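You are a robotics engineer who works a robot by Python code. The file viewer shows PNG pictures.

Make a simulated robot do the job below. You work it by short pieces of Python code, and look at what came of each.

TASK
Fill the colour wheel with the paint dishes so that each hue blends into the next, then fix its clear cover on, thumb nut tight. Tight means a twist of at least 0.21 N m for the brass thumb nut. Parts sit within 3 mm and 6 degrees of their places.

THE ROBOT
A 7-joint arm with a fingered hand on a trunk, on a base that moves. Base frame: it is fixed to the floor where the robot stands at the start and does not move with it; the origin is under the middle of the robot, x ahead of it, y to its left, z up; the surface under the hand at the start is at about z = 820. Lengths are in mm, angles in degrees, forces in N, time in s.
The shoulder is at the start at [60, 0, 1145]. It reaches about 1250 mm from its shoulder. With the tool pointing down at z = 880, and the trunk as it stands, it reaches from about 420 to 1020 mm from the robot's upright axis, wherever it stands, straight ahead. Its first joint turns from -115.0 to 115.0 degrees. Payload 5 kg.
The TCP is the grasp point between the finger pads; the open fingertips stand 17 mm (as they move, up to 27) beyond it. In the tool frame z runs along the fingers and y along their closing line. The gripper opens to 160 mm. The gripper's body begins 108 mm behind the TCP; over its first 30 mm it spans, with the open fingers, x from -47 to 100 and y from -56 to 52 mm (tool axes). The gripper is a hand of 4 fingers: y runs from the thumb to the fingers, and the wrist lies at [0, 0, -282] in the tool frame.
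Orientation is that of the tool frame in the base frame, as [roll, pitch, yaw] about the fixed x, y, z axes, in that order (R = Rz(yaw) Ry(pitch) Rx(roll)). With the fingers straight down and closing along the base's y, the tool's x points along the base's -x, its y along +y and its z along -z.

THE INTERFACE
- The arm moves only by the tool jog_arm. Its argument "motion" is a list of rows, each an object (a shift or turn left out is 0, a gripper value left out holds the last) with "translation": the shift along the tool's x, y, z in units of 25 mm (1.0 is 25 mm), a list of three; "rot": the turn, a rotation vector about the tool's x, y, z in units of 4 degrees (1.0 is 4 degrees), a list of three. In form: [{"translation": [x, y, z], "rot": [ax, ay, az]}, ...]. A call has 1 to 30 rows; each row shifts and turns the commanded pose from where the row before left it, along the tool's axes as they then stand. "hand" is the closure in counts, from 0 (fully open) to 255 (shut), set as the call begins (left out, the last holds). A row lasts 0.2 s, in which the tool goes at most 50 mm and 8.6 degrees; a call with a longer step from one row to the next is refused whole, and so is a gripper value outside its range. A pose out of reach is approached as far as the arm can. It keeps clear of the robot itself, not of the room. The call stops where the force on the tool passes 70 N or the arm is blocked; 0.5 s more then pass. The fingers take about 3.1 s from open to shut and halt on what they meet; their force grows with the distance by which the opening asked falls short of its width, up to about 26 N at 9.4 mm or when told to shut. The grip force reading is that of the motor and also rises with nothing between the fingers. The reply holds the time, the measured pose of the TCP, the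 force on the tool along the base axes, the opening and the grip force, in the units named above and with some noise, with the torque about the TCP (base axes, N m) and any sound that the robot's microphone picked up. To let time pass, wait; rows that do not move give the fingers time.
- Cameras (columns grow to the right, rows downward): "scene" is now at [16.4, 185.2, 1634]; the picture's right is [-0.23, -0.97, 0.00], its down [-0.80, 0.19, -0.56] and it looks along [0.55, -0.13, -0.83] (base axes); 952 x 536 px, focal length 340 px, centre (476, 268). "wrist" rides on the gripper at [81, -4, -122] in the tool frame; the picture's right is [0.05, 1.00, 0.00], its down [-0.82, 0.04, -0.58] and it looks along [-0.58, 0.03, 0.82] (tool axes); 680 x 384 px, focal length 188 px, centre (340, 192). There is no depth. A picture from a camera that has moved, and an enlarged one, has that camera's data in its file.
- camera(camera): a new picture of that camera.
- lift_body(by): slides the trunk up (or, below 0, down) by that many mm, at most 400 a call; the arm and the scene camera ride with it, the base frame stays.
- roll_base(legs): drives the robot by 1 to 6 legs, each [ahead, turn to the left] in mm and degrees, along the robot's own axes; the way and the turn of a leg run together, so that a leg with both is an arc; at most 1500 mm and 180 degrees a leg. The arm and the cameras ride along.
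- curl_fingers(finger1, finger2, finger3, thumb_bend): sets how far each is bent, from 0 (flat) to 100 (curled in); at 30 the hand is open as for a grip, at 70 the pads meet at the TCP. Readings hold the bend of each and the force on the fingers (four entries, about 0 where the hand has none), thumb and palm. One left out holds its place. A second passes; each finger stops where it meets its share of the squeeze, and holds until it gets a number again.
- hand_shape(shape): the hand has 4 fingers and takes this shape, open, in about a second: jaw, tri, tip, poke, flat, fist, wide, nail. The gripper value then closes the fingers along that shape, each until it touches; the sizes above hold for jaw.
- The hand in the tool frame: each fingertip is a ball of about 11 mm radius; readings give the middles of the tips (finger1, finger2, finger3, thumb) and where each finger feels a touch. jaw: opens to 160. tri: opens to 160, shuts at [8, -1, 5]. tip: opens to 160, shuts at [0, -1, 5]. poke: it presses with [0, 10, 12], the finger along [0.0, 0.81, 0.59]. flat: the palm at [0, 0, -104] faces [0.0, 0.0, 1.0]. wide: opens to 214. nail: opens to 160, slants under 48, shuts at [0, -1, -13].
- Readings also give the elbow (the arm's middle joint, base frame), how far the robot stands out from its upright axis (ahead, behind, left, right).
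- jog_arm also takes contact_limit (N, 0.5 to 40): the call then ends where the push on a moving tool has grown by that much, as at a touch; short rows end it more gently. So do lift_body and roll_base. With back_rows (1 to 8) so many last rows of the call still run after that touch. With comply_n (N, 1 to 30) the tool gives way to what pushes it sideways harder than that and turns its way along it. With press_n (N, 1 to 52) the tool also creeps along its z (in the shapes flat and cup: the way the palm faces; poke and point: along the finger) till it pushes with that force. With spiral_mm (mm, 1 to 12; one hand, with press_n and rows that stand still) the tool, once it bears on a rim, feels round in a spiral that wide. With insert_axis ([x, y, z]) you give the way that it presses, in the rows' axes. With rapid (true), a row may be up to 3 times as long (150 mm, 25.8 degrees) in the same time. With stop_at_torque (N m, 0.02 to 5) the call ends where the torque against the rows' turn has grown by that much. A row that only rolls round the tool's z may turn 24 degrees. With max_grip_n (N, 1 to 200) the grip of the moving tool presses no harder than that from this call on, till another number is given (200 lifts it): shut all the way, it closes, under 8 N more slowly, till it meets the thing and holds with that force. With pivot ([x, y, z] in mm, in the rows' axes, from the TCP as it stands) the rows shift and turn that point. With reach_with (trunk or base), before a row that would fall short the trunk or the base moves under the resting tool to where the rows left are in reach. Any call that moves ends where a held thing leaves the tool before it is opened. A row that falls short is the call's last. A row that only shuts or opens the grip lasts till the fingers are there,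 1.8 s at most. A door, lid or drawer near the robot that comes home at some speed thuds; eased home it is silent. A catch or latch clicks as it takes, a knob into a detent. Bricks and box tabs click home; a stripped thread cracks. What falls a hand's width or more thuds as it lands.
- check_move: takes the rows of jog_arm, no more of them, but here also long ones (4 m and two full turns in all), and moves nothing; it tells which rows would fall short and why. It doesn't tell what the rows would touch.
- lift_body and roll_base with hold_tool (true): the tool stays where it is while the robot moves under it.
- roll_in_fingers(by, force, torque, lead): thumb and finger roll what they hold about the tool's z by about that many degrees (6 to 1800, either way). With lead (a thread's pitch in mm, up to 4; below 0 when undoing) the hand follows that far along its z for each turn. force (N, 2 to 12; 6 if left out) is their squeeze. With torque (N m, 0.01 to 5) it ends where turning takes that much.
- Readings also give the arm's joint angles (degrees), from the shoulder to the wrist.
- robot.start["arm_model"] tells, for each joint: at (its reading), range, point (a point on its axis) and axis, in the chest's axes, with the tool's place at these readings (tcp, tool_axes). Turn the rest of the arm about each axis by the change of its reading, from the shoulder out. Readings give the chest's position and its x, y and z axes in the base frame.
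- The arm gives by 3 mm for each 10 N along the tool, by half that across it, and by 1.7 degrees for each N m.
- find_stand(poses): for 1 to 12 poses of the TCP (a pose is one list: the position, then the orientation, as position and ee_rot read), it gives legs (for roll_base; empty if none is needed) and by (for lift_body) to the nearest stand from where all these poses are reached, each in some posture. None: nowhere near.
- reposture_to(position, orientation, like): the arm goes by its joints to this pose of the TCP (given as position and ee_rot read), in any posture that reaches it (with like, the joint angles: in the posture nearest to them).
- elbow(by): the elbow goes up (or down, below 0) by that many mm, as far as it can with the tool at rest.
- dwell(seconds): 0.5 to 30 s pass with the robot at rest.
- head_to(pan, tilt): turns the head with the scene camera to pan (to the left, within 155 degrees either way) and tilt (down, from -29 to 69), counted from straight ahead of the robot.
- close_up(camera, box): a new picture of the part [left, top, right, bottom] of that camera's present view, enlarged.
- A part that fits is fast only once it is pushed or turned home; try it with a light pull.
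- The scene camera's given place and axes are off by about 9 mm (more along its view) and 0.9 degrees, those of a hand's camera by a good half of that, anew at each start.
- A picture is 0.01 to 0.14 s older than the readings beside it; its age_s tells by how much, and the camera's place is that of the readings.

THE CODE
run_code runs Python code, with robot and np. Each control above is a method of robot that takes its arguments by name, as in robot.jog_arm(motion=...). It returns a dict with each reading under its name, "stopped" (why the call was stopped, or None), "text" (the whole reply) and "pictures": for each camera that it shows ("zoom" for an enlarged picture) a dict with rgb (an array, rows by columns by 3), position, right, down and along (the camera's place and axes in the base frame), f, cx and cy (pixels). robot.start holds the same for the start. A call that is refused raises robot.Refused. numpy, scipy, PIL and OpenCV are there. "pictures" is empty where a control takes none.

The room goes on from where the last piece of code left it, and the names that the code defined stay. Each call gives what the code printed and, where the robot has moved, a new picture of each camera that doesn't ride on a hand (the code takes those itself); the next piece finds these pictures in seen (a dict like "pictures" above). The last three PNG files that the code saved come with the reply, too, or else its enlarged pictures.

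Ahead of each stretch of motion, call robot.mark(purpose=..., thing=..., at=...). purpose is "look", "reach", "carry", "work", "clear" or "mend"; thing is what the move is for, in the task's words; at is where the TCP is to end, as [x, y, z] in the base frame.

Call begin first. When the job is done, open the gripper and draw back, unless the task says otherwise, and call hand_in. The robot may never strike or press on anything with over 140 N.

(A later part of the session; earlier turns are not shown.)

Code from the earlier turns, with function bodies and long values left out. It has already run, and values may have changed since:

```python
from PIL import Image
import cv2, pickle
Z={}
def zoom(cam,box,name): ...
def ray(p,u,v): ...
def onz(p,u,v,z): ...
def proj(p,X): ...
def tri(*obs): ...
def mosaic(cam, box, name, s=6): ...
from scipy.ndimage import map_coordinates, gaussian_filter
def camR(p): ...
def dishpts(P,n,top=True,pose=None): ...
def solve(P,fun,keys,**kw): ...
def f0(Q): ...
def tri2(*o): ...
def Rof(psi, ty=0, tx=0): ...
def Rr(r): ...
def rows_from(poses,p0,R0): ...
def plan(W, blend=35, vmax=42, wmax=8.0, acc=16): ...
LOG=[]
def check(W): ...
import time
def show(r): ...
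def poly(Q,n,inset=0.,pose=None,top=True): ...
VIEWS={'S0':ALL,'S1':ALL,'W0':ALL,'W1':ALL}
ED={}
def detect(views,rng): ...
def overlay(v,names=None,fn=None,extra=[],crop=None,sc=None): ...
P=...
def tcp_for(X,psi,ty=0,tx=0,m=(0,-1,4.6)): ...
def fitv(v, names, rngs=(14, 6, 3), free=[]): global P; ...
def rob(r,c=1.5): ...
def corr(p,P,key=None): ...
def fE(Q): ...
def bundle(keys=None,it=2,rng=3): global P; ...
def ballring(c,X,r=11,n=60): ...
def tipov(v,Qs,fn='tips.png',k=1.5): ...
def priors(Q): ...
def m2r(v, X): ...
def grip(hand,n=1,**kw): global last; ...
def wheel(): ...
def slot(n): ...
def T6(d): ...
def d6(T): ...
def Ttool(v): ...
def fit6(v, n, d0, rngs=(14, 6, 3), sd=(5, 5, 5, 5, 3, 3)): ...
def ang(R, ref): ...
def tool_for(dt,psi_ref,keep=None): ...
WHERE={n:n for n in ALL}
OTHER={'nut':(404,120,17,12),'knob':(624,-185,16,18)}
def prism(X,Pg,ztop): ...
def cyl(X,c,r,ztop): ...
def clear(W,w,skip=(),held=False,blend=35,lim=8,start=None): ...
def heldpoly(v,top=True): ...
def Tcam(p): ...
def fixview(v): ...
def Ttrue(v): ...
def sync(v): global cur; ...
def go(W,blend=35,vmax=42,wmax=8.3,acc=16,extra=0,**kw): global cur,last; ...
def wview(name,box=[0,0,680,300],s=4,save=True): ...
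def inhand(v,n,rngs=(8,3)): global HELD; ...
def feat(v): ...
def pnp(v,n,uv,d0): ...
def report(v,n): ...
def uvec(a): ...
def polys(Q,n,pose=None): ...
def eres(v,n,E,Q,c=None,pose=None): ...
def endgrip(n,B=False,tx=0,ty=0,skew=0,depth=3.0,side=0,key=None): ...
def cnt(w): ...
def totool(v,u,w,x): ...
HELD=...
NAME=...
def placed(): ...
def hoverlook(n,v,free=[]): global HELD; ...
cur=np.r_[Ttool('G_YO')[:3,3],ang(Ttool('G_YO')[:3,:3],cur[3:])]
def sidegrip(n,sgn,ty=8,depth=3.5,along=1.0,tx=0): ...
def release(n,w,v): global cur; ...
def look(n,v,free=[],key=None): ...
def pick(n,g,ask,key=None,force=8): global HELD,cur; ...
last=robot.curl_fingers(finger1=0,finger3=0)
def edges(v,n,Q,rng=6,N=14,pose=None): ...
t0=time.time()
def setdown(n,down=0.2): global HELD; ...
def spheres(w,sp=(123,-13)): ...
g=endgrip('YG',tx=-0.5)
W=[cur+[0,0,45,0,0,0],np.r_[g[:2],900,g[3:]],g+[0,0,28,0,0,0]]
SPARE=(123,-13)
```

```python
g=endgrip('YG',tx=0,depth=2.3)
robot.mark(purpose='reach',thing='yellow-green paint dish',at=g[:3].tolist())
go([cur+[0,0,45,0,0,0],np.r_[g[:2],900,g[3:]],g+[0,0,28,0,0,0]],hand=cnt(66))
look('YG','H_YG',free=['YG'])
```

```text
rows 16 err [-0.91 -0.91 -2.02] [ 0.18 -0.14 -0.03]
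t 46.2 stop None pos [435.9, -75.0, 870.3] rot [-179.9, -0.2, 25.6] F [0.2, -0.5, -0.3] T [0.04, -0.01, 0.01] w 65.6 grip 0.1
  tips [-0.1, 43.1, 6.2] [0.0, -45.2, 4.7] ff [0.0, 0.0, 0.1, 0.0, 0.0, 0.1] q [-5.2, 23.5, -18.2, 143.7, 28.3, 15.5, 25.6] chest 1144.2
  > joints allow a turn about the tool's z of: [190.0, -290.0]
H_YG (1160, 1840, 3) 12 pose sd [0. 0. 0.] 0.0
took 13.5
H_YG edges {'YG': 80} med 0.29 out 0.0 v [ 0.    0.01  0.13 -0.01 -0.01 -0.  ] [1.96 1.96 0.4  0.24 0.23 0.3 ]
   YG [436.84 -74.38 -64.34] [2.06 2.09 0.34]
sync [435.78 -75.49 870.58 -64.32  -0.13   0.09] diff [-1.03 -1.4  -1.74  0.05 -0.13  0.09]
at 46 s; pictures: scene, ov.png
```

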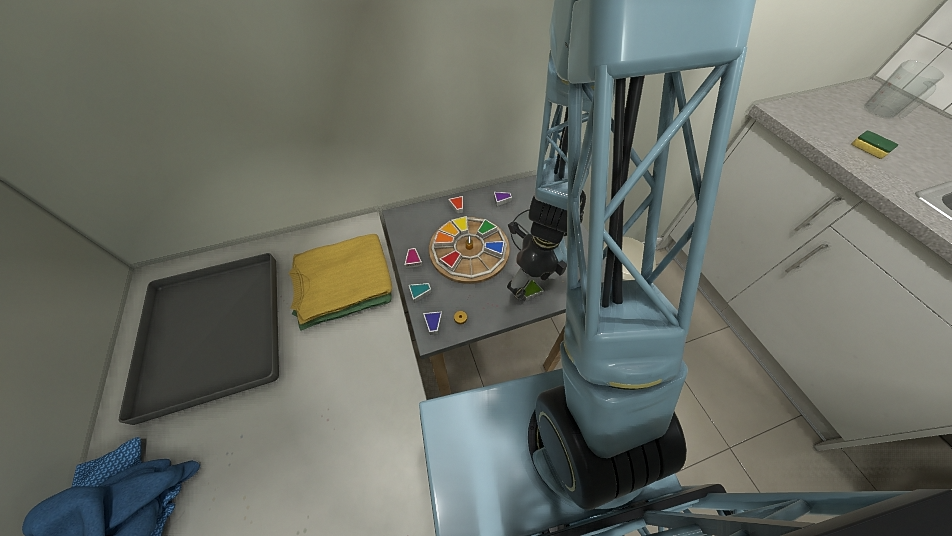

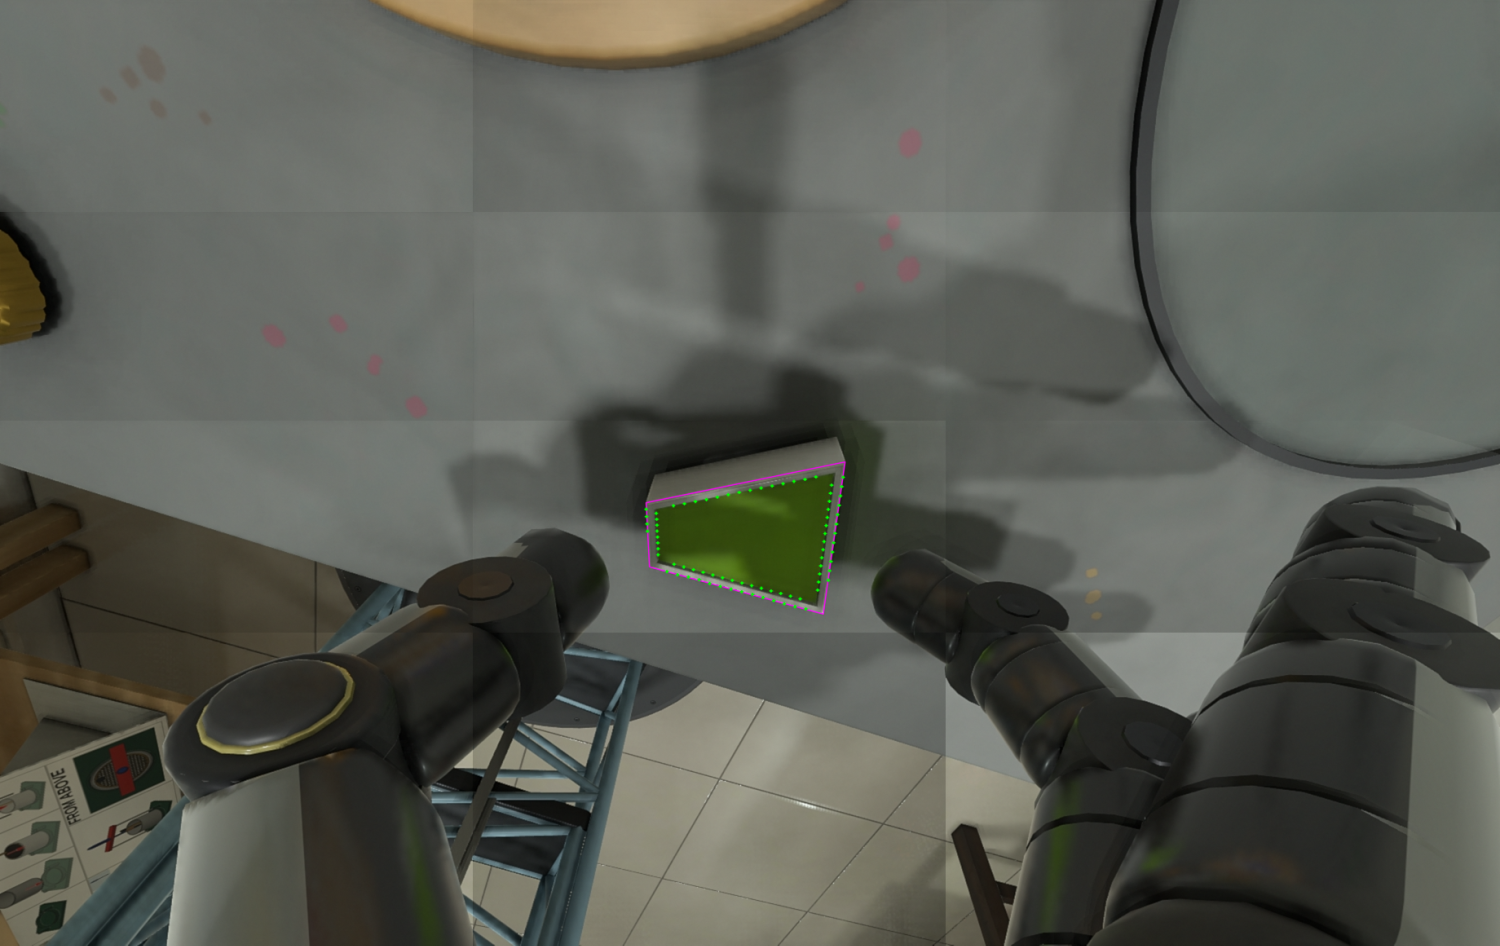

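```python
def carry(n,W,t,w=47,sp=(95,5)):
    global SPARE
    SPARE=sp; b=clear(W+[t],w,skip=[n],held=True); SPARE=(123,-13)
    bad={k:v for k,v in b.items() if v[0]<1 and v[1]<0.93 and v[1]>0.05}
    if bad: print('NOT GOING',bad); return False
    robot.mark(purpose='carry',thing=NAME[n]+' paint dish',at=t[:3].tolist())
    go(W); print('spare',last['fingertips'][0],last['fingertips'][2]); return True
g=endgrip('YG',tx=0,depth=2.3)
if pick('YG',g,0.2):
    t=tool_for(slot('YG'),-24); print(t)
    if carry('YG',[cur+[0,0,70,0,0,0],t+[0,0,55,0,0,0],t+[0,0,9,0,0,0]],t): hoverlook('YG','P_YG',free=['G*'])
```

```text
rows 4 err [1.02 0.94 0.28] [ 0.18 -0.14 -0.06]
t 47.8 stop None pos [438.2, -74.6, 844.6] rot [-179.9, -0.2, 25.6] F [-0.8, 0.7, -0.2] T [0.0, -0.01, 0.02] w 65.6 grip 0.2
  tips [-0.1, 43.1, 6.2] [0.0, -45.2, 4.7] ff [0.0, 0.0, 0.0, 0.1, 0.0, 0.0] q [-0.7, 27.0, -13.1, 143.4, 31.3, 11.8, 22.6] chest 1144.2
  > joints allow a turn about the tool's z of: [190.0, -300.0]
t 49.5 stop None pos [438.3, -74.8, 844.6] rot [-179.9, -0.3, 25.6] F [0.0, -0.7, -0.5] T [0.02, 0.01, 0.0] w 48.8 grip 8.5
  tips [0.4, 34.2, 5.8] [-0.2, -37.1, 3.8] ff [0.0, 7.3, 0.1, 0.1, 7.1, 0.0] q [-0.6, 27.0, -13.1, 143.4, 31.3, 11.7, 22.6] chest 1144.2
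  > mean force: [-0.15, 0.0, 0.24]
  > touch: [-, [0.5, 25.8, 6.6], -, [0.3, -26.0, 4.0]]
  > joints allow a turn about the tool's z of: [190.0, -300.0]
spare [30.0, 111.1, -4.2] [-30.1, 110.9, -4.2]
G_YG (560, 960, 3) 4 pose sd [0. 0. 0.] 0.0
took 3.9
fit6 YG [437.44 -74.98 841.45 -64.51   0.49  -0.26] n [13 32 25 24] med 0.1 out 0.0 sd [0.08 0.06 0.15 0.18 0.35 0.2 ]
in tool [-0.28 -0.25  3.56] moved [ 0.6  -0.61  0.03 -0.16]
[679.35  24.16 861.14 -23.89  -0.44  -0.43]
clear {('dish', 'G'): (4.1, 1.0), ('dish', 'Y'): (4.0, 0.95), ('th', 'stud'): (0.2, 1.0), ('f2', 'wheel'): (0.9, 1.0), ('th', 'wheel'): (1.9, 1.0), ('dish', 'wheel'): (-4.8, 1.0), ('th', 'G'): (5.0, 1.0), ('th', 'Y'): (4.6, 1.0)}
rows 11 err [-3.95  0.64  0.96] [ 0.29  0.01 -0.21]
t 52.2 stop None pos [675.4, 24.8, 871.1] rot [179.7, -0.7, 65.9] F [-0.2, -0.2, -0.7] T [0.03, 0.0, 0.0] w 47.7 grip 7.8
  tips [0.4, 34.2, 5.8] [-0.3, -36.4, 3.8] ff [0.0, 7.2, 0.0, 0.0, 7.2, 0.0] q [-12.3, 37.3, -12.9, 111.2, 15.3, 32.6, 13.1] chest 1144.6
  > touch: [-, [-0.1, 25.8, 5.3], -, [0.2, -26.5, 4.1]]
  > joints allow a turn about the tool's z of: [200.0, -250.0]
spare [29.6, 94.2, 4.2] [-29.7, 99.9, 3.0]
P_YG (1160, 1840, 3) 12 pose sd [0. 0. 0.] 0.0
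took 10.2
fit6 YG [676.71  23.87 868.04 -24.2   -0.18   0.11] n [15 48 39 24] med 0.16 out 0.03 sd [0.04 0.09 0.15 0.17 0.34 0.19]
in tool [-0.33 -0.15  3.94] change [ 0.1  -0.05 -0.38 -0.05 -0.28 -0.08]
P_YG edges {'YO*': 82, 'O*': 85, 'RO': 78, 'G*': 48, 'V2': 2, 'R': 78, 'Y': 71, 'B': 48} med 0.45 out 0.03 v [-0.34  0.63 -0.49 -0.06  0.02  0.01] [0.04 0.06 0.02 0.02 0.01 0.01]
   G* [654.4   -6.08 305.72] [0.07 0.05 0.2 ]
sync [676.57  24.58 871.58 -24.02  -0.56  -0.33] diff [-2.78  0.41  1.44 -0.13 -0.12  0.09]
dish in slot frame [-2.61 -0.8  10.06 -0.18 -0.18  0.05] bottom corner offsets (out,left,up) [[-2.5, -0.7, 10.0], [-2.6, -0.7, 10.0], [-2.6, -0.9, 10.1], [-2.5, -0.9, 10.2]]
at 52 s; pictures: scene, grip.png, ov.png
```

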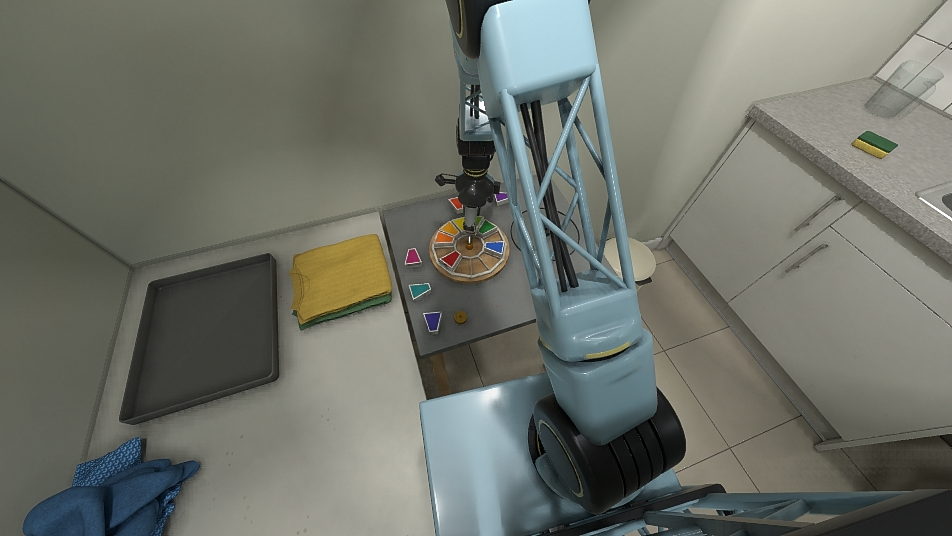

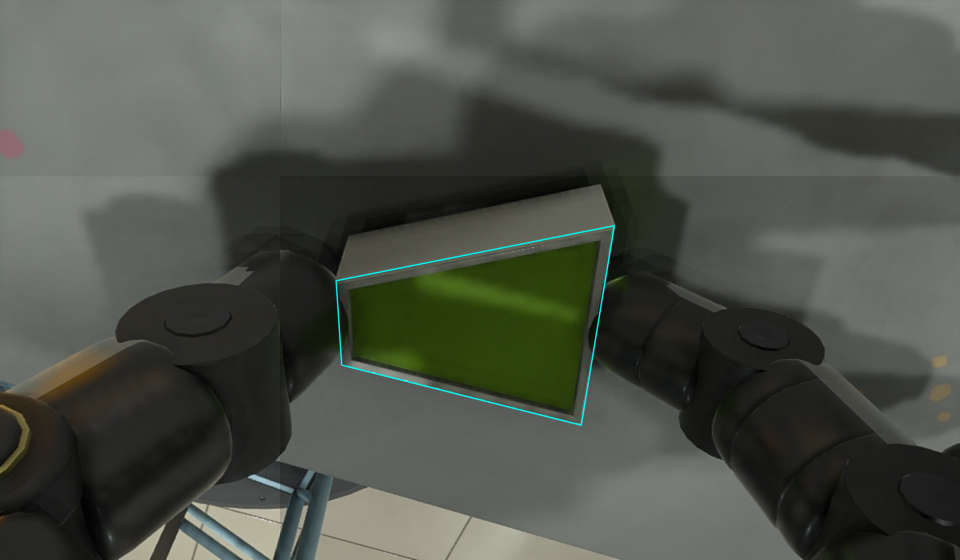

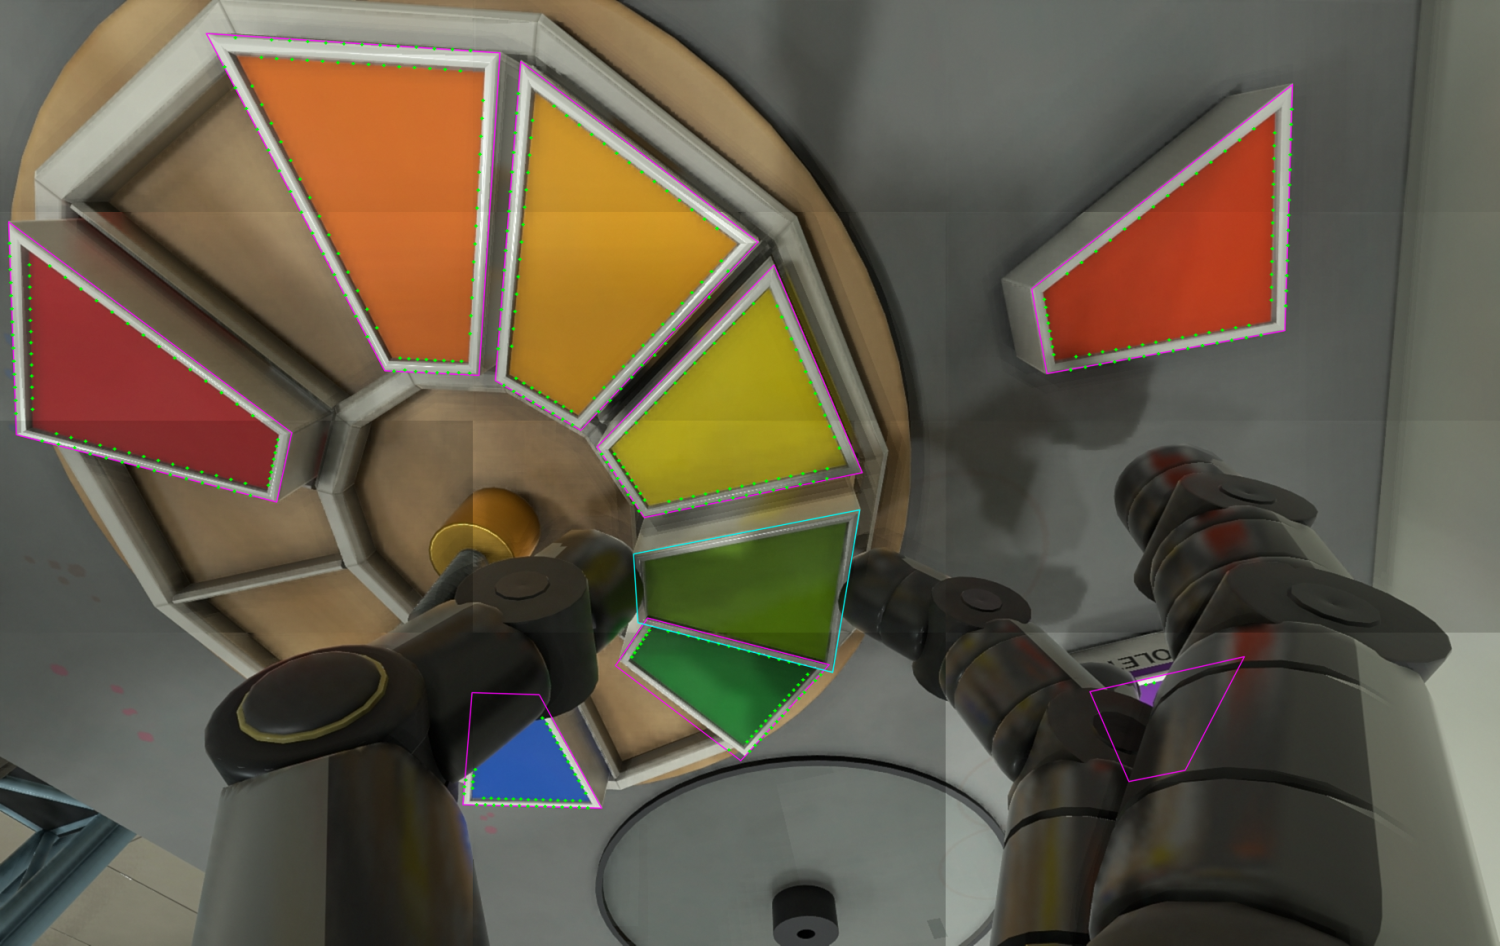

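```python
P['d_G*']=slot('G')[[0,1,3]]+0.8*uvec(slot('G')[3])[:3]
def offset(n):
    t=tool_for(slot(n),cur[3]); return np.linalg.norm((t-cur)[:2])
def stage(n):
    t=tool_for(slot(n),cur[3]); t[2]+=6.5; print('stage move',t-cur)
    go([t],acc=2.5)
    hoverlook(n,'P2_'+n)
fitv('P_YG',[k for k in VIEWS['P_YG'] if k!='G*'],(3,)); sync('P_YG')
stage('YG')
if offset('YG')<1.6: setdown('YG')
```

```text
P_YG edges {'YO*': 82, 'O*': 85, 'RO': 78, 'V2': 2, 'R': 78, 'Y': 71, 'B': 47} med 0.48 out 0.03 v [-0.34  0.62 -0.49 -0.06  0.02  0.01] [0.04 0.06 0.02 0.02 0.01 0.01]
sync [676.57  24.58 871.58 -24.02  -0.56  -0.33] diff [ 0. -0. -0.  0. -0.  0.]
stage move [ 2.72 -0.33 -3.56  0.18  0.05  0.18]
rows 3 err [ 2.61 -0.34 -1.92] [ 0.11 -0.21 -0.27]
t 52.9 stop None pos [681.9, 23.9, 866.1] rot [179.7, -0.7, 65.9] F [0.5, 0.7, 0.4] T [-0.04, 0.03, -0.01] w 47.7 grip 8.3
  tips [0.4, 34.2, 5.8] [-0.3, -36.4, 3.8] ff [0.1, 7.2, 0.0, 0.0, 7.2, 0.0] q [-12.1, 38.0, -12.8, 110.6, 15.5, 32.5, 13.1] chest 1144.6
  > touch: [-, [0.4, 27.2, 6.8], -, [0.2, -25.9, 4.2]]
  > joints allow a turn about the tool's z of: [200.0, -250.0]
P2_YG (1160, 1840, 3) 12 pose sd [0. 0. 0.] 0.0
took 12.9
fit6 YG [681.43  23.82 862.94 -24.03  -0.53   0.22] n [11 47 34 24] med 0.16 out 0.02 sd [0.05 0.1  0.16 0.16 0.33 0.2 ]
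in tool [-0.3  -0.18  3.86] change [-0.03  0.03  0.08  0.23 -0.36  0.12]
P2_YG edges {'YO*': 79, 'O*': 84, 'RO': 78, 'G*': 78, 'V2': 2, 'R': 50, 'Y': 66, 'B': 46} med 0.59 out 0.04 v [-1.72  0.65  0.9  -0.05 -0.08  0.02] [0.05 0.06 0.03 0.02 0.02 0.01]
sync [680.17  24.54 867.72 -24.05  -0.6   -0.41] diff [ 0.88  0.29 -0.3  -0.22 -0.08 -0.26]
dish in slot frame [ 0.67  0.66  6.28  0.   -0.62  0.21] bottom corner offsets (out,left,up) [[0.9, 0.7, 6.0], [0.9, 0.7, 6.0], [0.9, 0.7, 6.5], [0.9, 0.7, 6.6]]
move [-0.75 -0.37 -6.48 -0.01  0.21  0.62]
rows 6 err [ 1.38  0.74 -0.24] [ 0.05 -0.15  0.36]
t 54.3 stop None pos [680.8, 24.9, 861.0] rot [-179.9, -0.5, 66.3] F [-1.7, 2.2, 0.8] T [0.01, 0.05, -0.01] w 47.7 grip 7.9
  tips [0.0, 33.6, 6.0] [0.5, -36.8, 3.7] ff [0.0, 6.3, 0.0, 0.0, 8.9, 0.1] q [-11.8, 38.7, -12.4, 110.2, 15.5, 32.7, 12.6] chest 1144.6
  > mean force: [-1.91, 1.05, 0.09]
  > touch: [-, [0.4, 24.7, 6.1], -, [0.0, -26.7, 4.0]]
  > joints allow a turn about the tool's z of: [200.0, -250.0]
Q_YG (800, 1200, 3) 6 pose sd [0. 0. 0.] 0.0
took 6.4
fit6 YG [679.75  24.7  857.9  -24.05  -0.12  -2.18] n [12 48 39 24] med 0.17 out 0.02 sd [0.05 0.09 0.15 0.18 0.36 0.22]
change in hand [-0.51  0.05  0.05 -0.48 -0.04 -2.31]
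Q_YG edges {'YO*': 65, 'O*': 38, 'RO': 34, 'G*': 78, 'R': 1, 'Y': 72, 'B': 39} med 0.42 out 0.02 v [-0.49 -0.26  0.26 -0.04 -0.15  0.06] [0.1  0.08 0.06 0.03 0.03 0.02]
dish in slot frame [ 0.46  0.53  0.55  0.01 -0.27 -2.16] bottom corner offsets (out,left,up) [[0.6, -0.2, 0.1], [0.6, -0.2, 0.8], [0.6, -0.2, 1.6], [0.6, -0.2, -0.2]]
at 54 s; pictures: scene, ov.png
```

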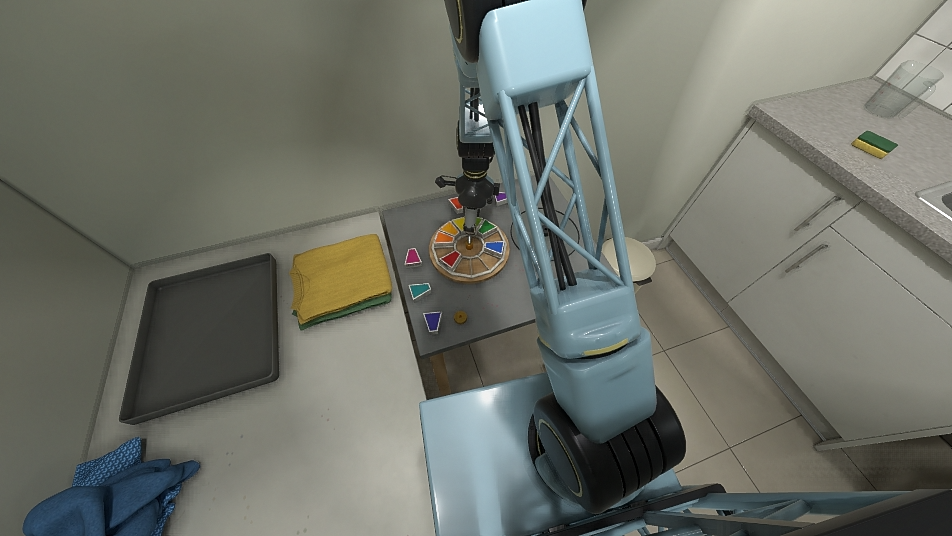

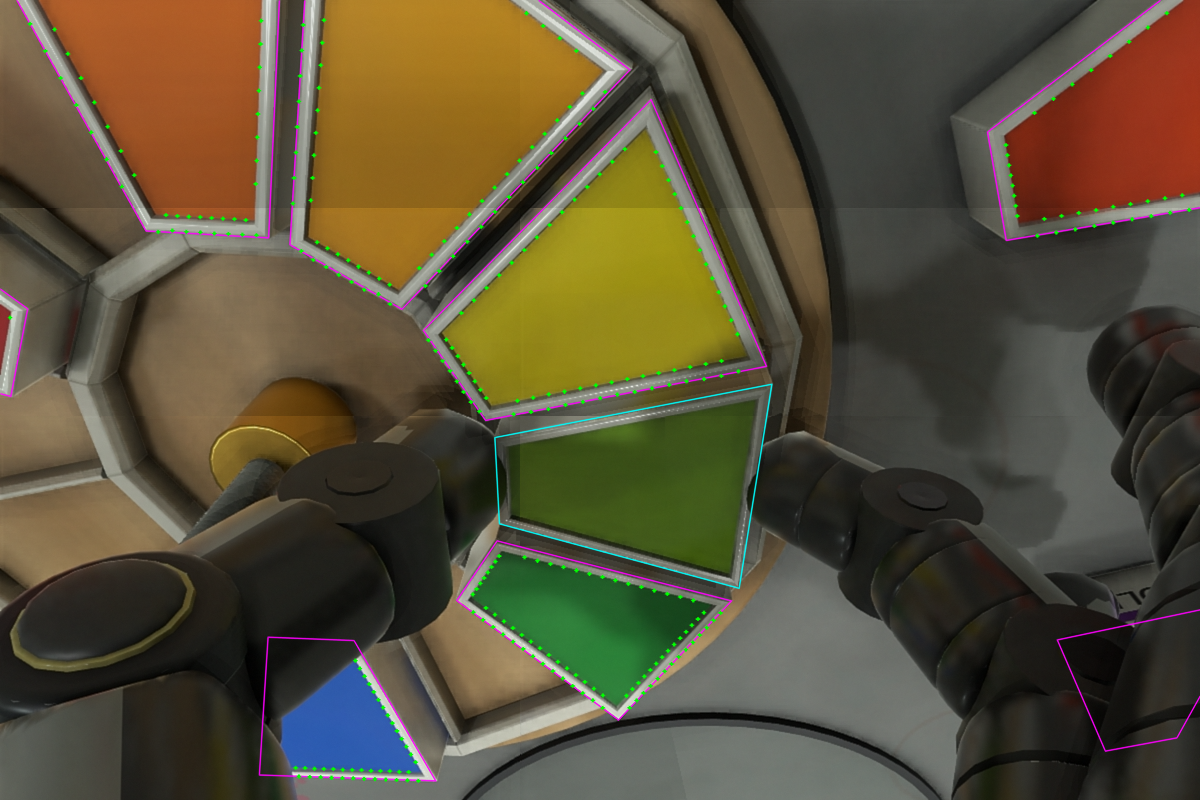

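```python
release('YG',54,'Q_YG')
for sk in (0,-4):
    g=endgrip('BG',B=True,tx=-2.5,skew=sk,depth=3); g[3]-=360; print(g)
    W=[cur+[0,0,55,0,0,0],np.r_[g[:2],915,g[3:]],g+[0,0,28,0,0,0]]
    b=clear(W+[g],65,skip=['BG','YG'])
print(check([W[1],g,W[1],[622,-19,915,92,0,-2.5]]))
```

```text
sync [680.39  24.24 861.94 -23.57  -0.54  -0.01] diff [ 0.97  0.08  0.7   0.5  -0.15 -0.23]
t 55.4 stop None pos [680.4, 24.3, 860.6] rot [-179.6, -0.1, 66.2] F [0.2, -0.3, -0.3] T [0.02, 0.02, -0.01] w 53.4 grip 0.1
  tips [-0.1, 36.1, 6.1] [-0.2, -40.0, 4.2] ff [0.0, 0.0, 0.0, 0.0, 0.0, 0.0] q [-12.1, 38.9, -12.7, 109.9, 15.3, 33.2, 13.0] chest 1144.5
  > mean force: [-0.95, 0.05, 0.4]
  > joints allow a turn about the tool's z of: [200.0, -250.0]
[502.27 208.34 843.67 -82.34   0.    -2.5 ]
clear {('th', 'stud'): (-2.4, 0.0), ('th', 'cloth'): (-11.3, 1.0), ('spare', 'R'): (3.7, 1.0)}
[502.2  208.34 843.67 -86.34   0.    -2.5 ]
clear {('th', 'stud'): (-2.4, 0.0), ('th', 'cloth'): (-11.3, 1.0)}
every row is in reach
fingertips at the last pose, as now bent (base frame): [[590.0, 78.0, 916.0], [622.0, 17.0, 910.0], [650.0, 84.0, 917.0], [624.0, -59.0, 908.0]]
at 55 s; pictures: scene
```

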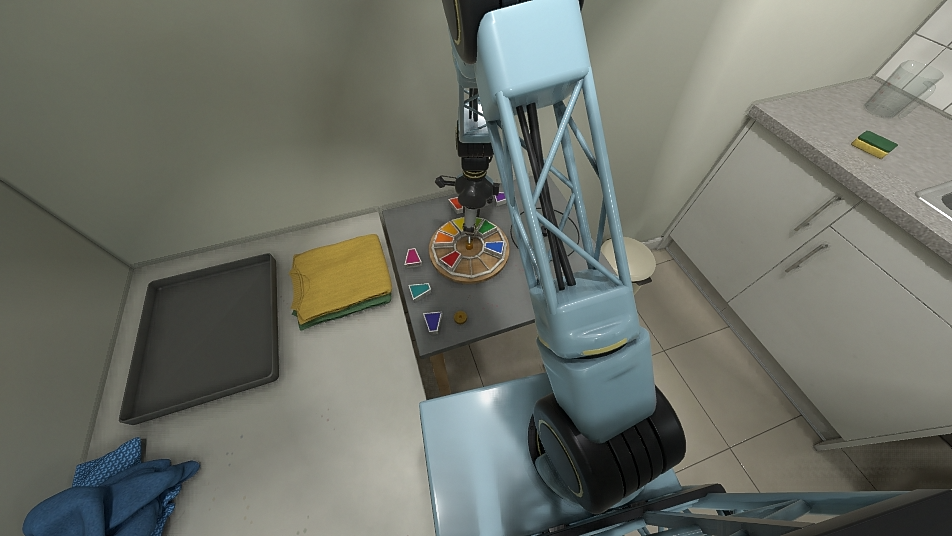

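```python
print(tri2(('SC',650,540),('WC',190,235)),tri2(('SC',575,207),('WC',322,755)))
cs=corr(Z['SC'],P);cw=corr(Z['WC'],P);c1=corr(Z['W1'],P,'W1')
for z in (850,860,870):
    print(z,'SC',onz(cs,673,525,z),onz(cs,662,470,z),'WC',onz(cw,179,262,z),onz(cw,186,305,z),'W1',onz(c1,1089*4/3,5,z))
print('green corner',tri2(('SC',660,605),('WC',235,180)))
```

```text
(array([499.78, 286.82, 870.74]), [0.3, 0.3]) (array([695.66, 306.56, 862.55]), [0.1, 0.1])
850 SC [517.92 279.64 850.  ] [547.22 281.7  850.  ] WC [510.62 274.92 850.  ] [523.35 274.96 850.  ] W1 [536.17 279.8  850.  ]
860 SC [511.56 278.34 860.  ] [540.48 280.37 860.  ] WC [509.08 278.34 860.  ] [521.44 278.37 860.  ] W1 [537.46 279.09 860.  ]
870 SC [505.2  277.04 870.  ] [533.74 279.04 870.  ] WC [507.54 281.76 870.  ] [519.52 281.79 870.  ] W1 [538.74 278.39 870.  ]
green corner (array([488.62, 291.36, 834.1 ]), [0.6, 0.6])
at 55 s; pictures: none, as the robot has not moved
```

```python
g=endgrip('BG',B=True,tx=-2,skew=-1,depth=3); g[3]-=360
robot.mark(purpose='reach',thing='blue-green paint dish',at=g[:3].tolist())
go([cur+[0,0,55,0,0,0],np.r_[g[:2],918,g[3:]],g+[0,0,28,0,0,0]],hand=cnt(59))
look('BG','H_BG',free=['BG'])
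```

```text
rows 12 err [1.54 2.11 0.94] [ 0.02  0.71 -0.36]
t 58.3 stop None pos [503.8, 210.4, 872.6] rot [178.1, 0.7, 6.3] F [0.8, -0.1, 0.1] T [-0.05, 0.01, -0.01] w 58.5 grip 0.0
  tips [0.3, 39.7, 6.3] [0.0, -41.8, 4.5] ff [0.0, 0.0, 0.1, 0.0, 0.0, 0.0] q [-50.3, 31.9, -28.1, 128.3, 29.0, 27.3, 83.1] chest 1144.1
  > joints allow a turn about the tool's z of: [120.0, -340.0]
H_BG (1160, 1840, 3) 12 pose sd [0. 0. 0.] 0.0
took 11.0
H_BG edges {'RV': 34, 'BG': 86, 'BV': 86, 'R': 70} med 0.3 out 0.0 v [-0.03 -0.26 -0.45 -0.   -0.06 -0.12] [0.12 0.2  0.16 0.08 0.04 0.02]
   BG [502.2  209.33  97.64] [0.07 0.04 0.13]
sync [503.94 209.89 871.59 -83.77   0.72  -1.93] diff [ 1.68  1.6  -0.07 -0.43  0.72  0.07]
at 58 s; pictures: scene, ov.png
```

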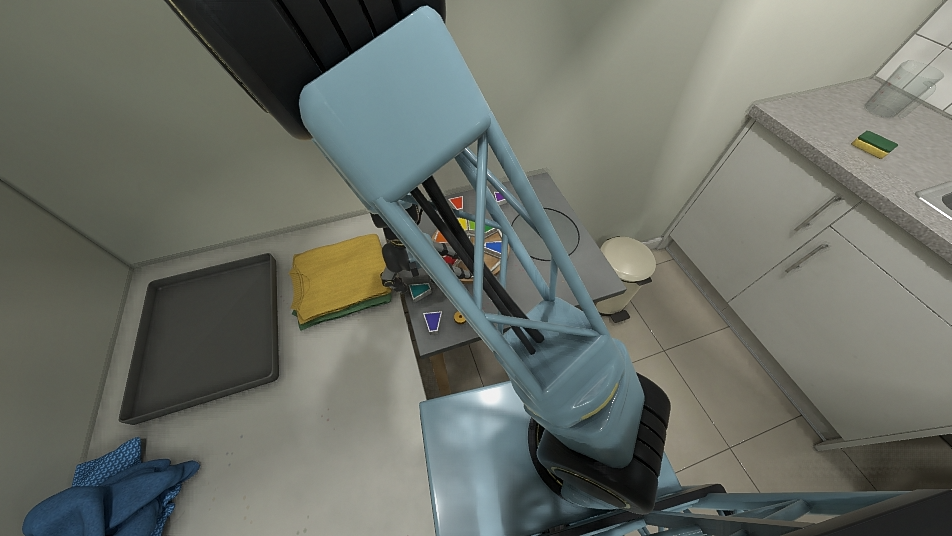

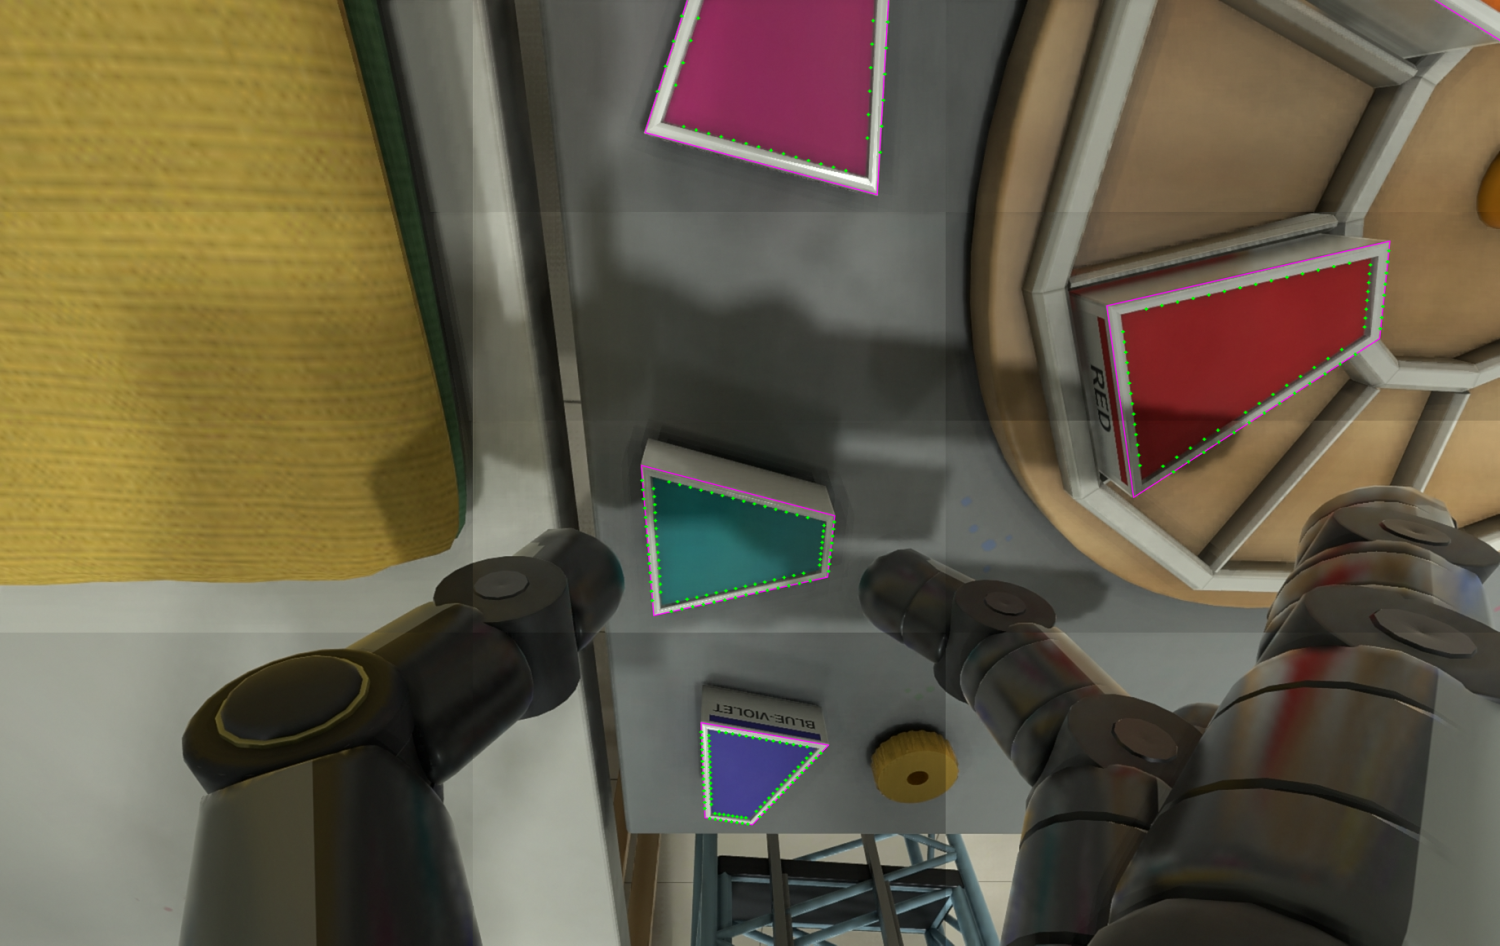

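```python
def sync(v,gain=None):
    global cur,true_
    T=Ttrue(v); true_=np.r_[T[:3,3],ang(T[:3,:3],cur[3:])]; print('sync',true_,'diff',true_-cur)
    gain=gain or (0.75 if v[:2] in('H_','P_') else 1.0)
    cur=cur+gain*(true_-cur)
cur=cur-0.25*np.array([1.68,1.6,-0.07,-0.43,0.72,0.07])
def pick(n,g,ask=0.2,key=None,force=8,curl=None):
    global HELD,cur,last
    key=key or n
    go([np.r_[g[:2],g[2]+0.55*(cur[2]-g[2]),g[3:]],g],blend=8,acc=7,contact_limit=6,max_grip_n=force)
    if last['stopped']: return False
    if curl: last=robot.curl_fingers(finger2=curl,thumb_bend=curl); LOG.append(last); show(last); print(last['bend'])
    else: grip(cnt(ask),max_grip_n=force)
    print('spare',last['fingertips'][0],last['fingertips'][2])
    v='G_'+key; wview(v,[220,100,460,240],s=4,save=False)
    d=fit6(v,n,np.r_[poly(P,key).mean(0),P['d_'+key][2],0,0],(16,6,3),sd=(5,5,1,5,1,1)); HELD=np.linalg.inv(Ttool(v))@T6(d); print('in tool',HELD[:3,3],'moved',d[:4]-np.r_[poly(P,key).mean(0),P['d_'+key][2]])
    im=Z[v]['rgb'].copy(); cv2.polylines(im,[(proj(corr(Z[v],P),poly(P,n,0,d))*16).astype(np.int32)],True,(0,255,255),1,cv2.LINE_AA,4); Image.fromarray(im).save('grip.png')
    cur=(cur+np.r_[Ttool(v)[:3,3],ang(Ttool(v)[:3,:3],cur[3:])])/2
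    return True
g=endgrip('BG',B=True,tx=-2,skew=-1,depth=3); g[3]-=360
pick('BG',g,curl=67)
t=tool_for(slot('BG'),95); print(t)
W=[cur+[0,0,70,0,0,0],t+[0,0,62,0,0,0],t+[0,0,9,0,0,0]]
b=clear(W+[t],47,skip=['BG'],held=True)
```

```text
rows 4 err [ 1.78 -0.29 -0.16] [-0.12  0.19  0.16]
t 60.0 stop None pos [503.9, 208.0, 843.5] rot [177.9, 0.2, 6.8] F [-0.5, 0.2, 1.2] T [0.01, -0.03, 0.0] w 58.5 grip 0.1
  tips [0.3, 39.7, 6.3] [0.0, -41.8, 4.5] ff [0.0, 0.1, 0.1, 0.1, 0.1, 0.2] q [-47.7, 34.6, -24.9, 128.7, 31.3, 23.4, 80.5] chest 1144.1
  > joints allow a turn about the tool's z of: [120.0, -340.0]
t 61.3 stop None pos [503.7, 208.3, 844.0] rot [177.9, 0.2, 6.8] F [-0.2, 0.2, 1.6] T [0.0, -0.02, -0.03] w 148.5 grip 3.6
  tips [-0.4, 36.9, 8.8] [-0.1, -35.1, 5.8] ff [0.0, 2.5, 0.1, 0.1, 3.3, 0.0] q [-47.8, 34.5, -25.0, 128.7, 31.3, 23.5, 80.6] chest 1144.1
  > mean force: [0.07, 0.43, 0.67]
  > touch: [-, [-0.4, 28.2, 6.9], -, [-0.3, -23.1, 7.4]]
[1.0, 56.0, 2.0, 61.0]
spare [29.6, 124.9, -14.9] [-30.2, 121.4, -12.5]
G_BG (560, 960, 3) 4 pose sd [0. 0. 0.] 0.0
took 4.5
fit6 BG [502.61 205.23 840.82  97.28  -0.07   0.2 ] n [26 24 47 48] med 0.23 out 0.0 sd [0.09 0.03 0.13 0.15 0.29 0.18]
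in tool [-1.5   2.29  3.49] moved [ 0.41 -4.1  -0.6  -0.36]
[620.36 -20.25 860.98  95.59   0.06  -2.27]
clear {('th', 'cloth'): (-1.7, 0.0), ('spare', 'R'): (7.3, 0.0), ('dish', 'G'): (4.3, 1.0), ('dish', 'B'): (4.1, 0.98), ('f2', 'B'): (3.2, 1.0), ('f2', 'wheel'): (1.8, 1.0), ('th', 'wheel'): (1.4, 1.0), ('dish', 'wheel'): (-4.8, 1.0), ('f2', 'G'): (6.1, 1.0), ('f2', 'stud'): (7.3, 1.0)}
at 61 s; pictures: scene, grip.png
```

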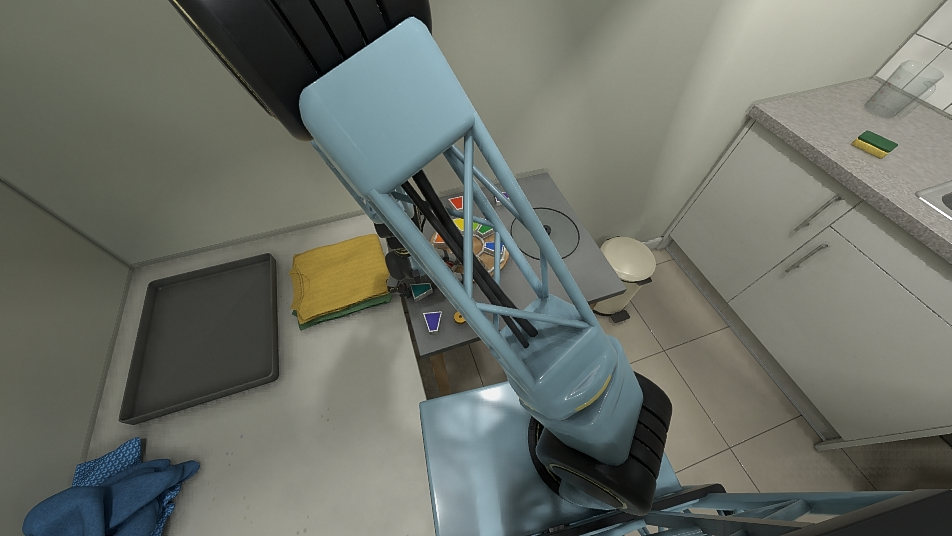

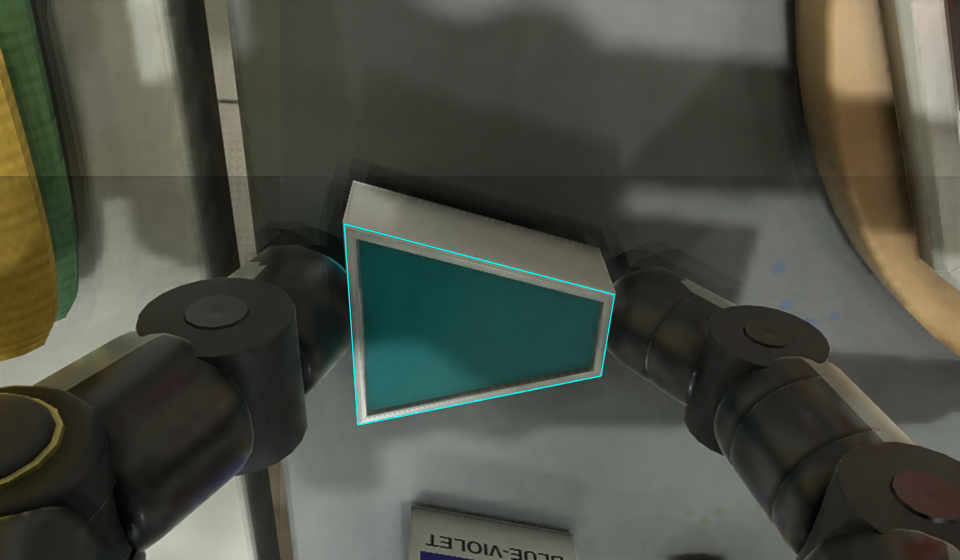

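```python
W=[cur+[0,-1,65,0,0,0],np.r_[575,70,922,0,0,-2],t+[0,0,55,0,0,0],t+[0,0,9,0,0,0]]
print(len(plan([cur]+W,35,42,8.3,16)))
if carry('BG',W,t,sp=(123,-13)): hoverlook('BG','P_BG',free=['YG*'])
```

```text
26
clear {('th', 'cloth'): (-1.6, 0.0), ('spare', 'R'): (7.4, 0.0), ('dish', 'stud'): (7.0, 0.73), ('dish', 'G'): (4.3, 1.0), ('dish', 'B'): (4.1, 0.98), ('f2', 'B'): (3.2, 1.0), ('f2', 'wheel'): (1.8, 1.0), ('th', 'wheel'): (1.4, 1.0), ('dish', 'wheel'): (-4.8, 1.0), ('f2', 'G'): (6.1, 1.0), ('f2', 'stud'): (7.3, 1.0)}
rows 26 err [-1.76 -1.25 -0.68] [-0.18  0.14 -0.49]
t 66.9 stop None pos [618.6, -21.5, 869.3] rot [177.9, -0.1, -174.9] F [0.1, 0.5, -0.9] T [0.01, 0.02, -0.01] w 148.5 grip 3.5
  tips [-0.4, 36.9, 8.8] [0.4, -34.4, 6.3] ff [0.0, 3.1, 0.0, 0.0, 3.0, 0.0] q [16.5, 34.2, 16.1, 119.3, -14.5, 28.6, -85.3] chest 1144.5
  > touch: [-, [-0.3, 28.3, 8.9], -, [-0.4, -24.3, 6.6]]
  > joints allow a turn about the tool's z of: [330.0, -130.0]
spare [29.6, 124.9, -14.9] [-28.5, 122.7, -13.3]
P_BG (1160, 1840, 3) 12 pose sd [0. 0. 0.] 0.0
took 11.5
fit6 BG [619.97 -18.51 865.38 -84.22   0.47  -0.84] n [25 24 42 47] med 0.15 out 0.0 sd [0.08 0.03 0.13 0.14 0.29 0.17]
in tool [-1.43  2.18  4.3 ] change [ 0.08 -0.07 -0.81  0.25  0.66 -0.78]
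P_BG edges {'O*': 25, 'RO': 78, 'G*': 78, 'V2': 42, 'YG*': 78, 'R': 65, 'Y': 51, 'B': 72} med 0.31 out 0.0 v [ 1.3  -0.05  0.25 -0.06  0.03  0.02] [0.04 0.07 0.07 0.02 0.01 0.01]
   YG* [679.54  23.75 335.98] [0.06 0.05 0.17]
sync [619.98 -21.11 869.79  95.14  -0.03  -2.02] diff [-0.37 -0.86 -0.19 -0.45 -0.09  0.25]
dish in slot frame [ 0.93 -0.52  7.99 -0.2   0.42 -0.87] bottom corner offsets (out,left,up) [[0.8, -0.7, 8.0], [0.8, -0.7, 8.3], [0.7, -0.9, 8.2], [0.9, -0.9, 7.4]]
at 67 s; pictures: scene, ov.png
```

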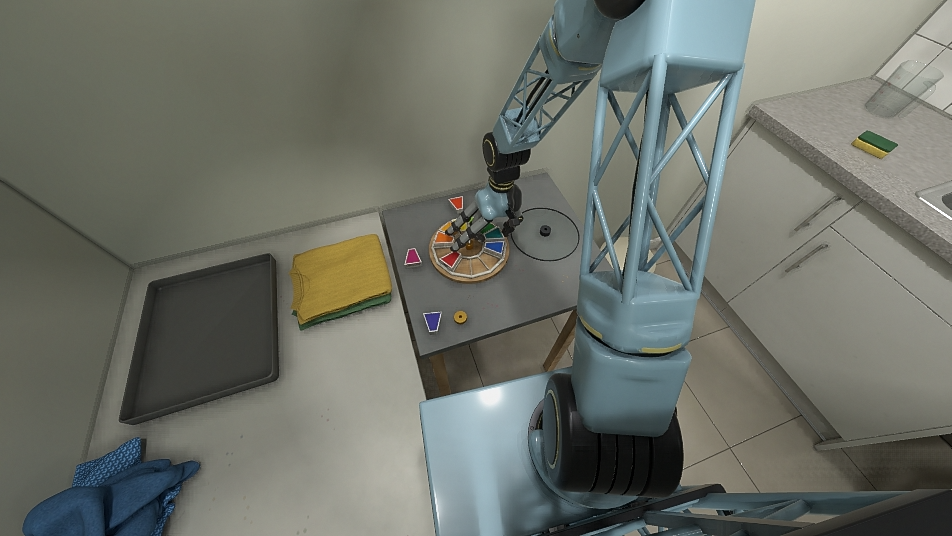

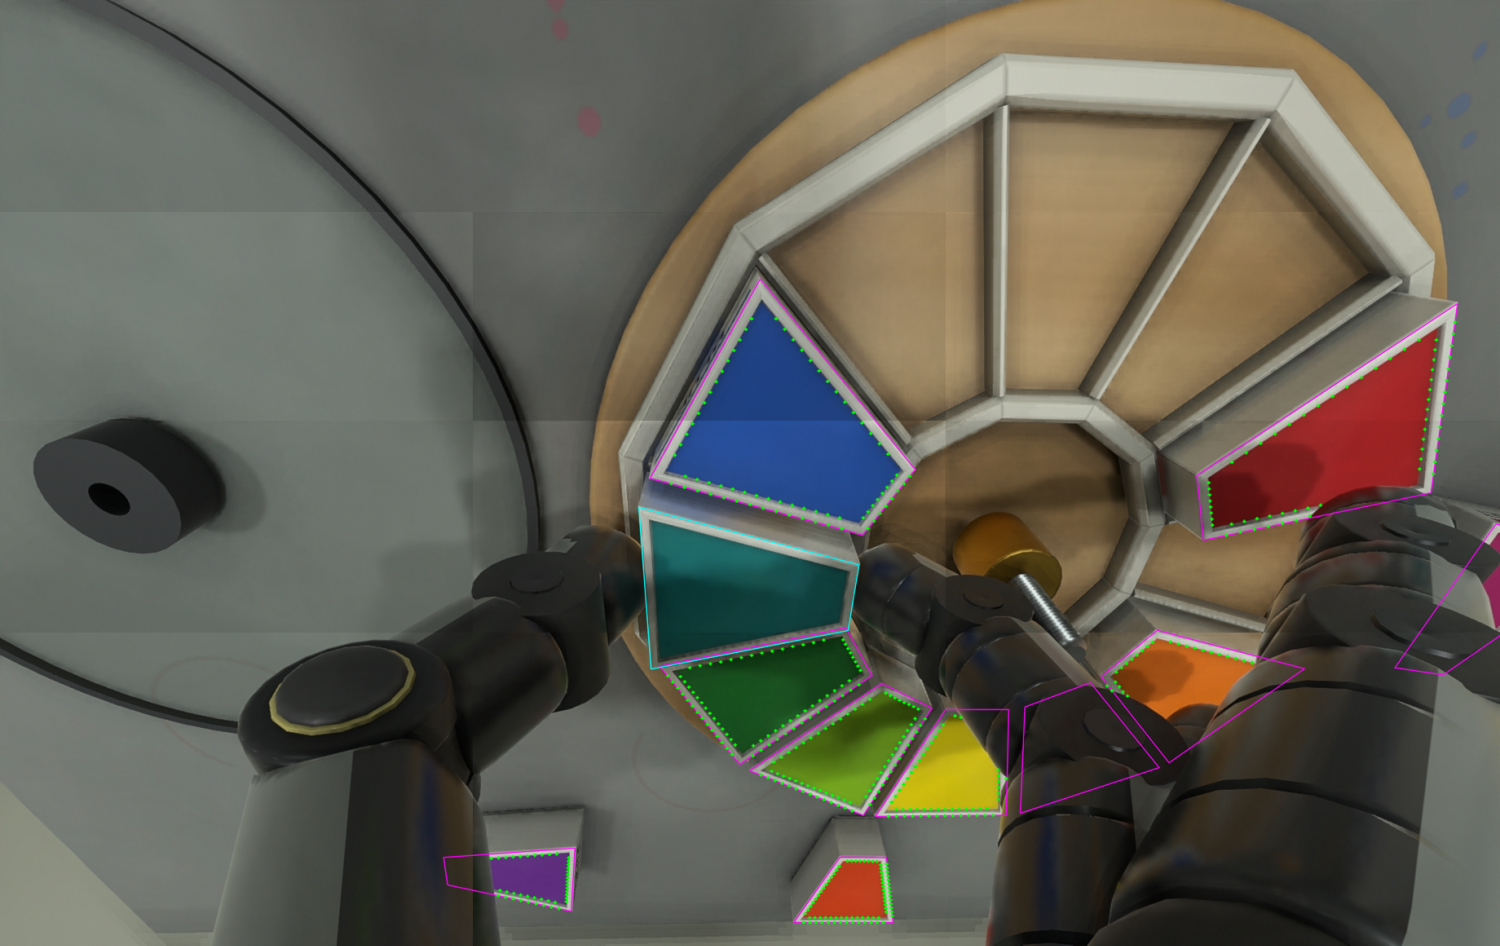

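```python
setdown('BG')
```

```text
move [ 0.28  0.68 -8.24  0.09  0.85  0.47]
rows 7 err [0.35 0.72 0.7 ] [-0.01 -0.06  0.16]
t 68.4 stop None pos [620.7, -19.5, 862.3] rot [178.4, 0.9, -174.5] F [0.0, -1.2, 1.2] T [-0.09, 0.03, 0.0] w 148.8 grip 3.8
  tips [-0.4, 36.9, 8.8] [0.4, -34.4, 6.3] ff [0.0, 3.1, 0.0, 0.0, 5.1, 0.0] q [15.7, 34.6, 15.3, 119.8, -15.4, 26.7, -84.8] chest 1144.5
  > mean force: [0.17, 0.0, 1.14]
  > touch: [-, [0.3, 28.3, 8.2], -, [0.0, -27.2, 10.8]]
  > joints allow a turn about the tool's z of: [330.0, -130.0]
Q_BG (800, 1200, 3) 6 pose sd [0. 0. 0.] 0.0
took 6.4
fit6 BG [622.91 -16.81 858.62 -83.86   0.15   0.24] n [26 24 40 48] med 0.17 out 0.01 sd [0.08 0.03 0.13 0.15 0.29 0.17]
change in hand [ 0.12  0.05  0.01 -0.07  0.12  0.14]
Q_BG edges {'O*': 11, 'G*': 78, 'YG*': 78, 'Y': 54, 'B': 72} med 0.32 out 0.0 v [-0.69 -0.5  -0.06 -0.07 -0.01  0.03] [0.08 0.11 0.15 0.04 0.04 0.02]
dish in slot frame [-0.19  0.64  0.97  0.17  0.07  0.25] bottom corner offsets (out,left,up) [[-0.2, 0.6, 1.0], [-0.2, 0.6, 1.0], [-0.1, 0.8, 0.8], [-0.3, 0.8, 1.0]]
at 68 s; pictures: scene, ov.png
```

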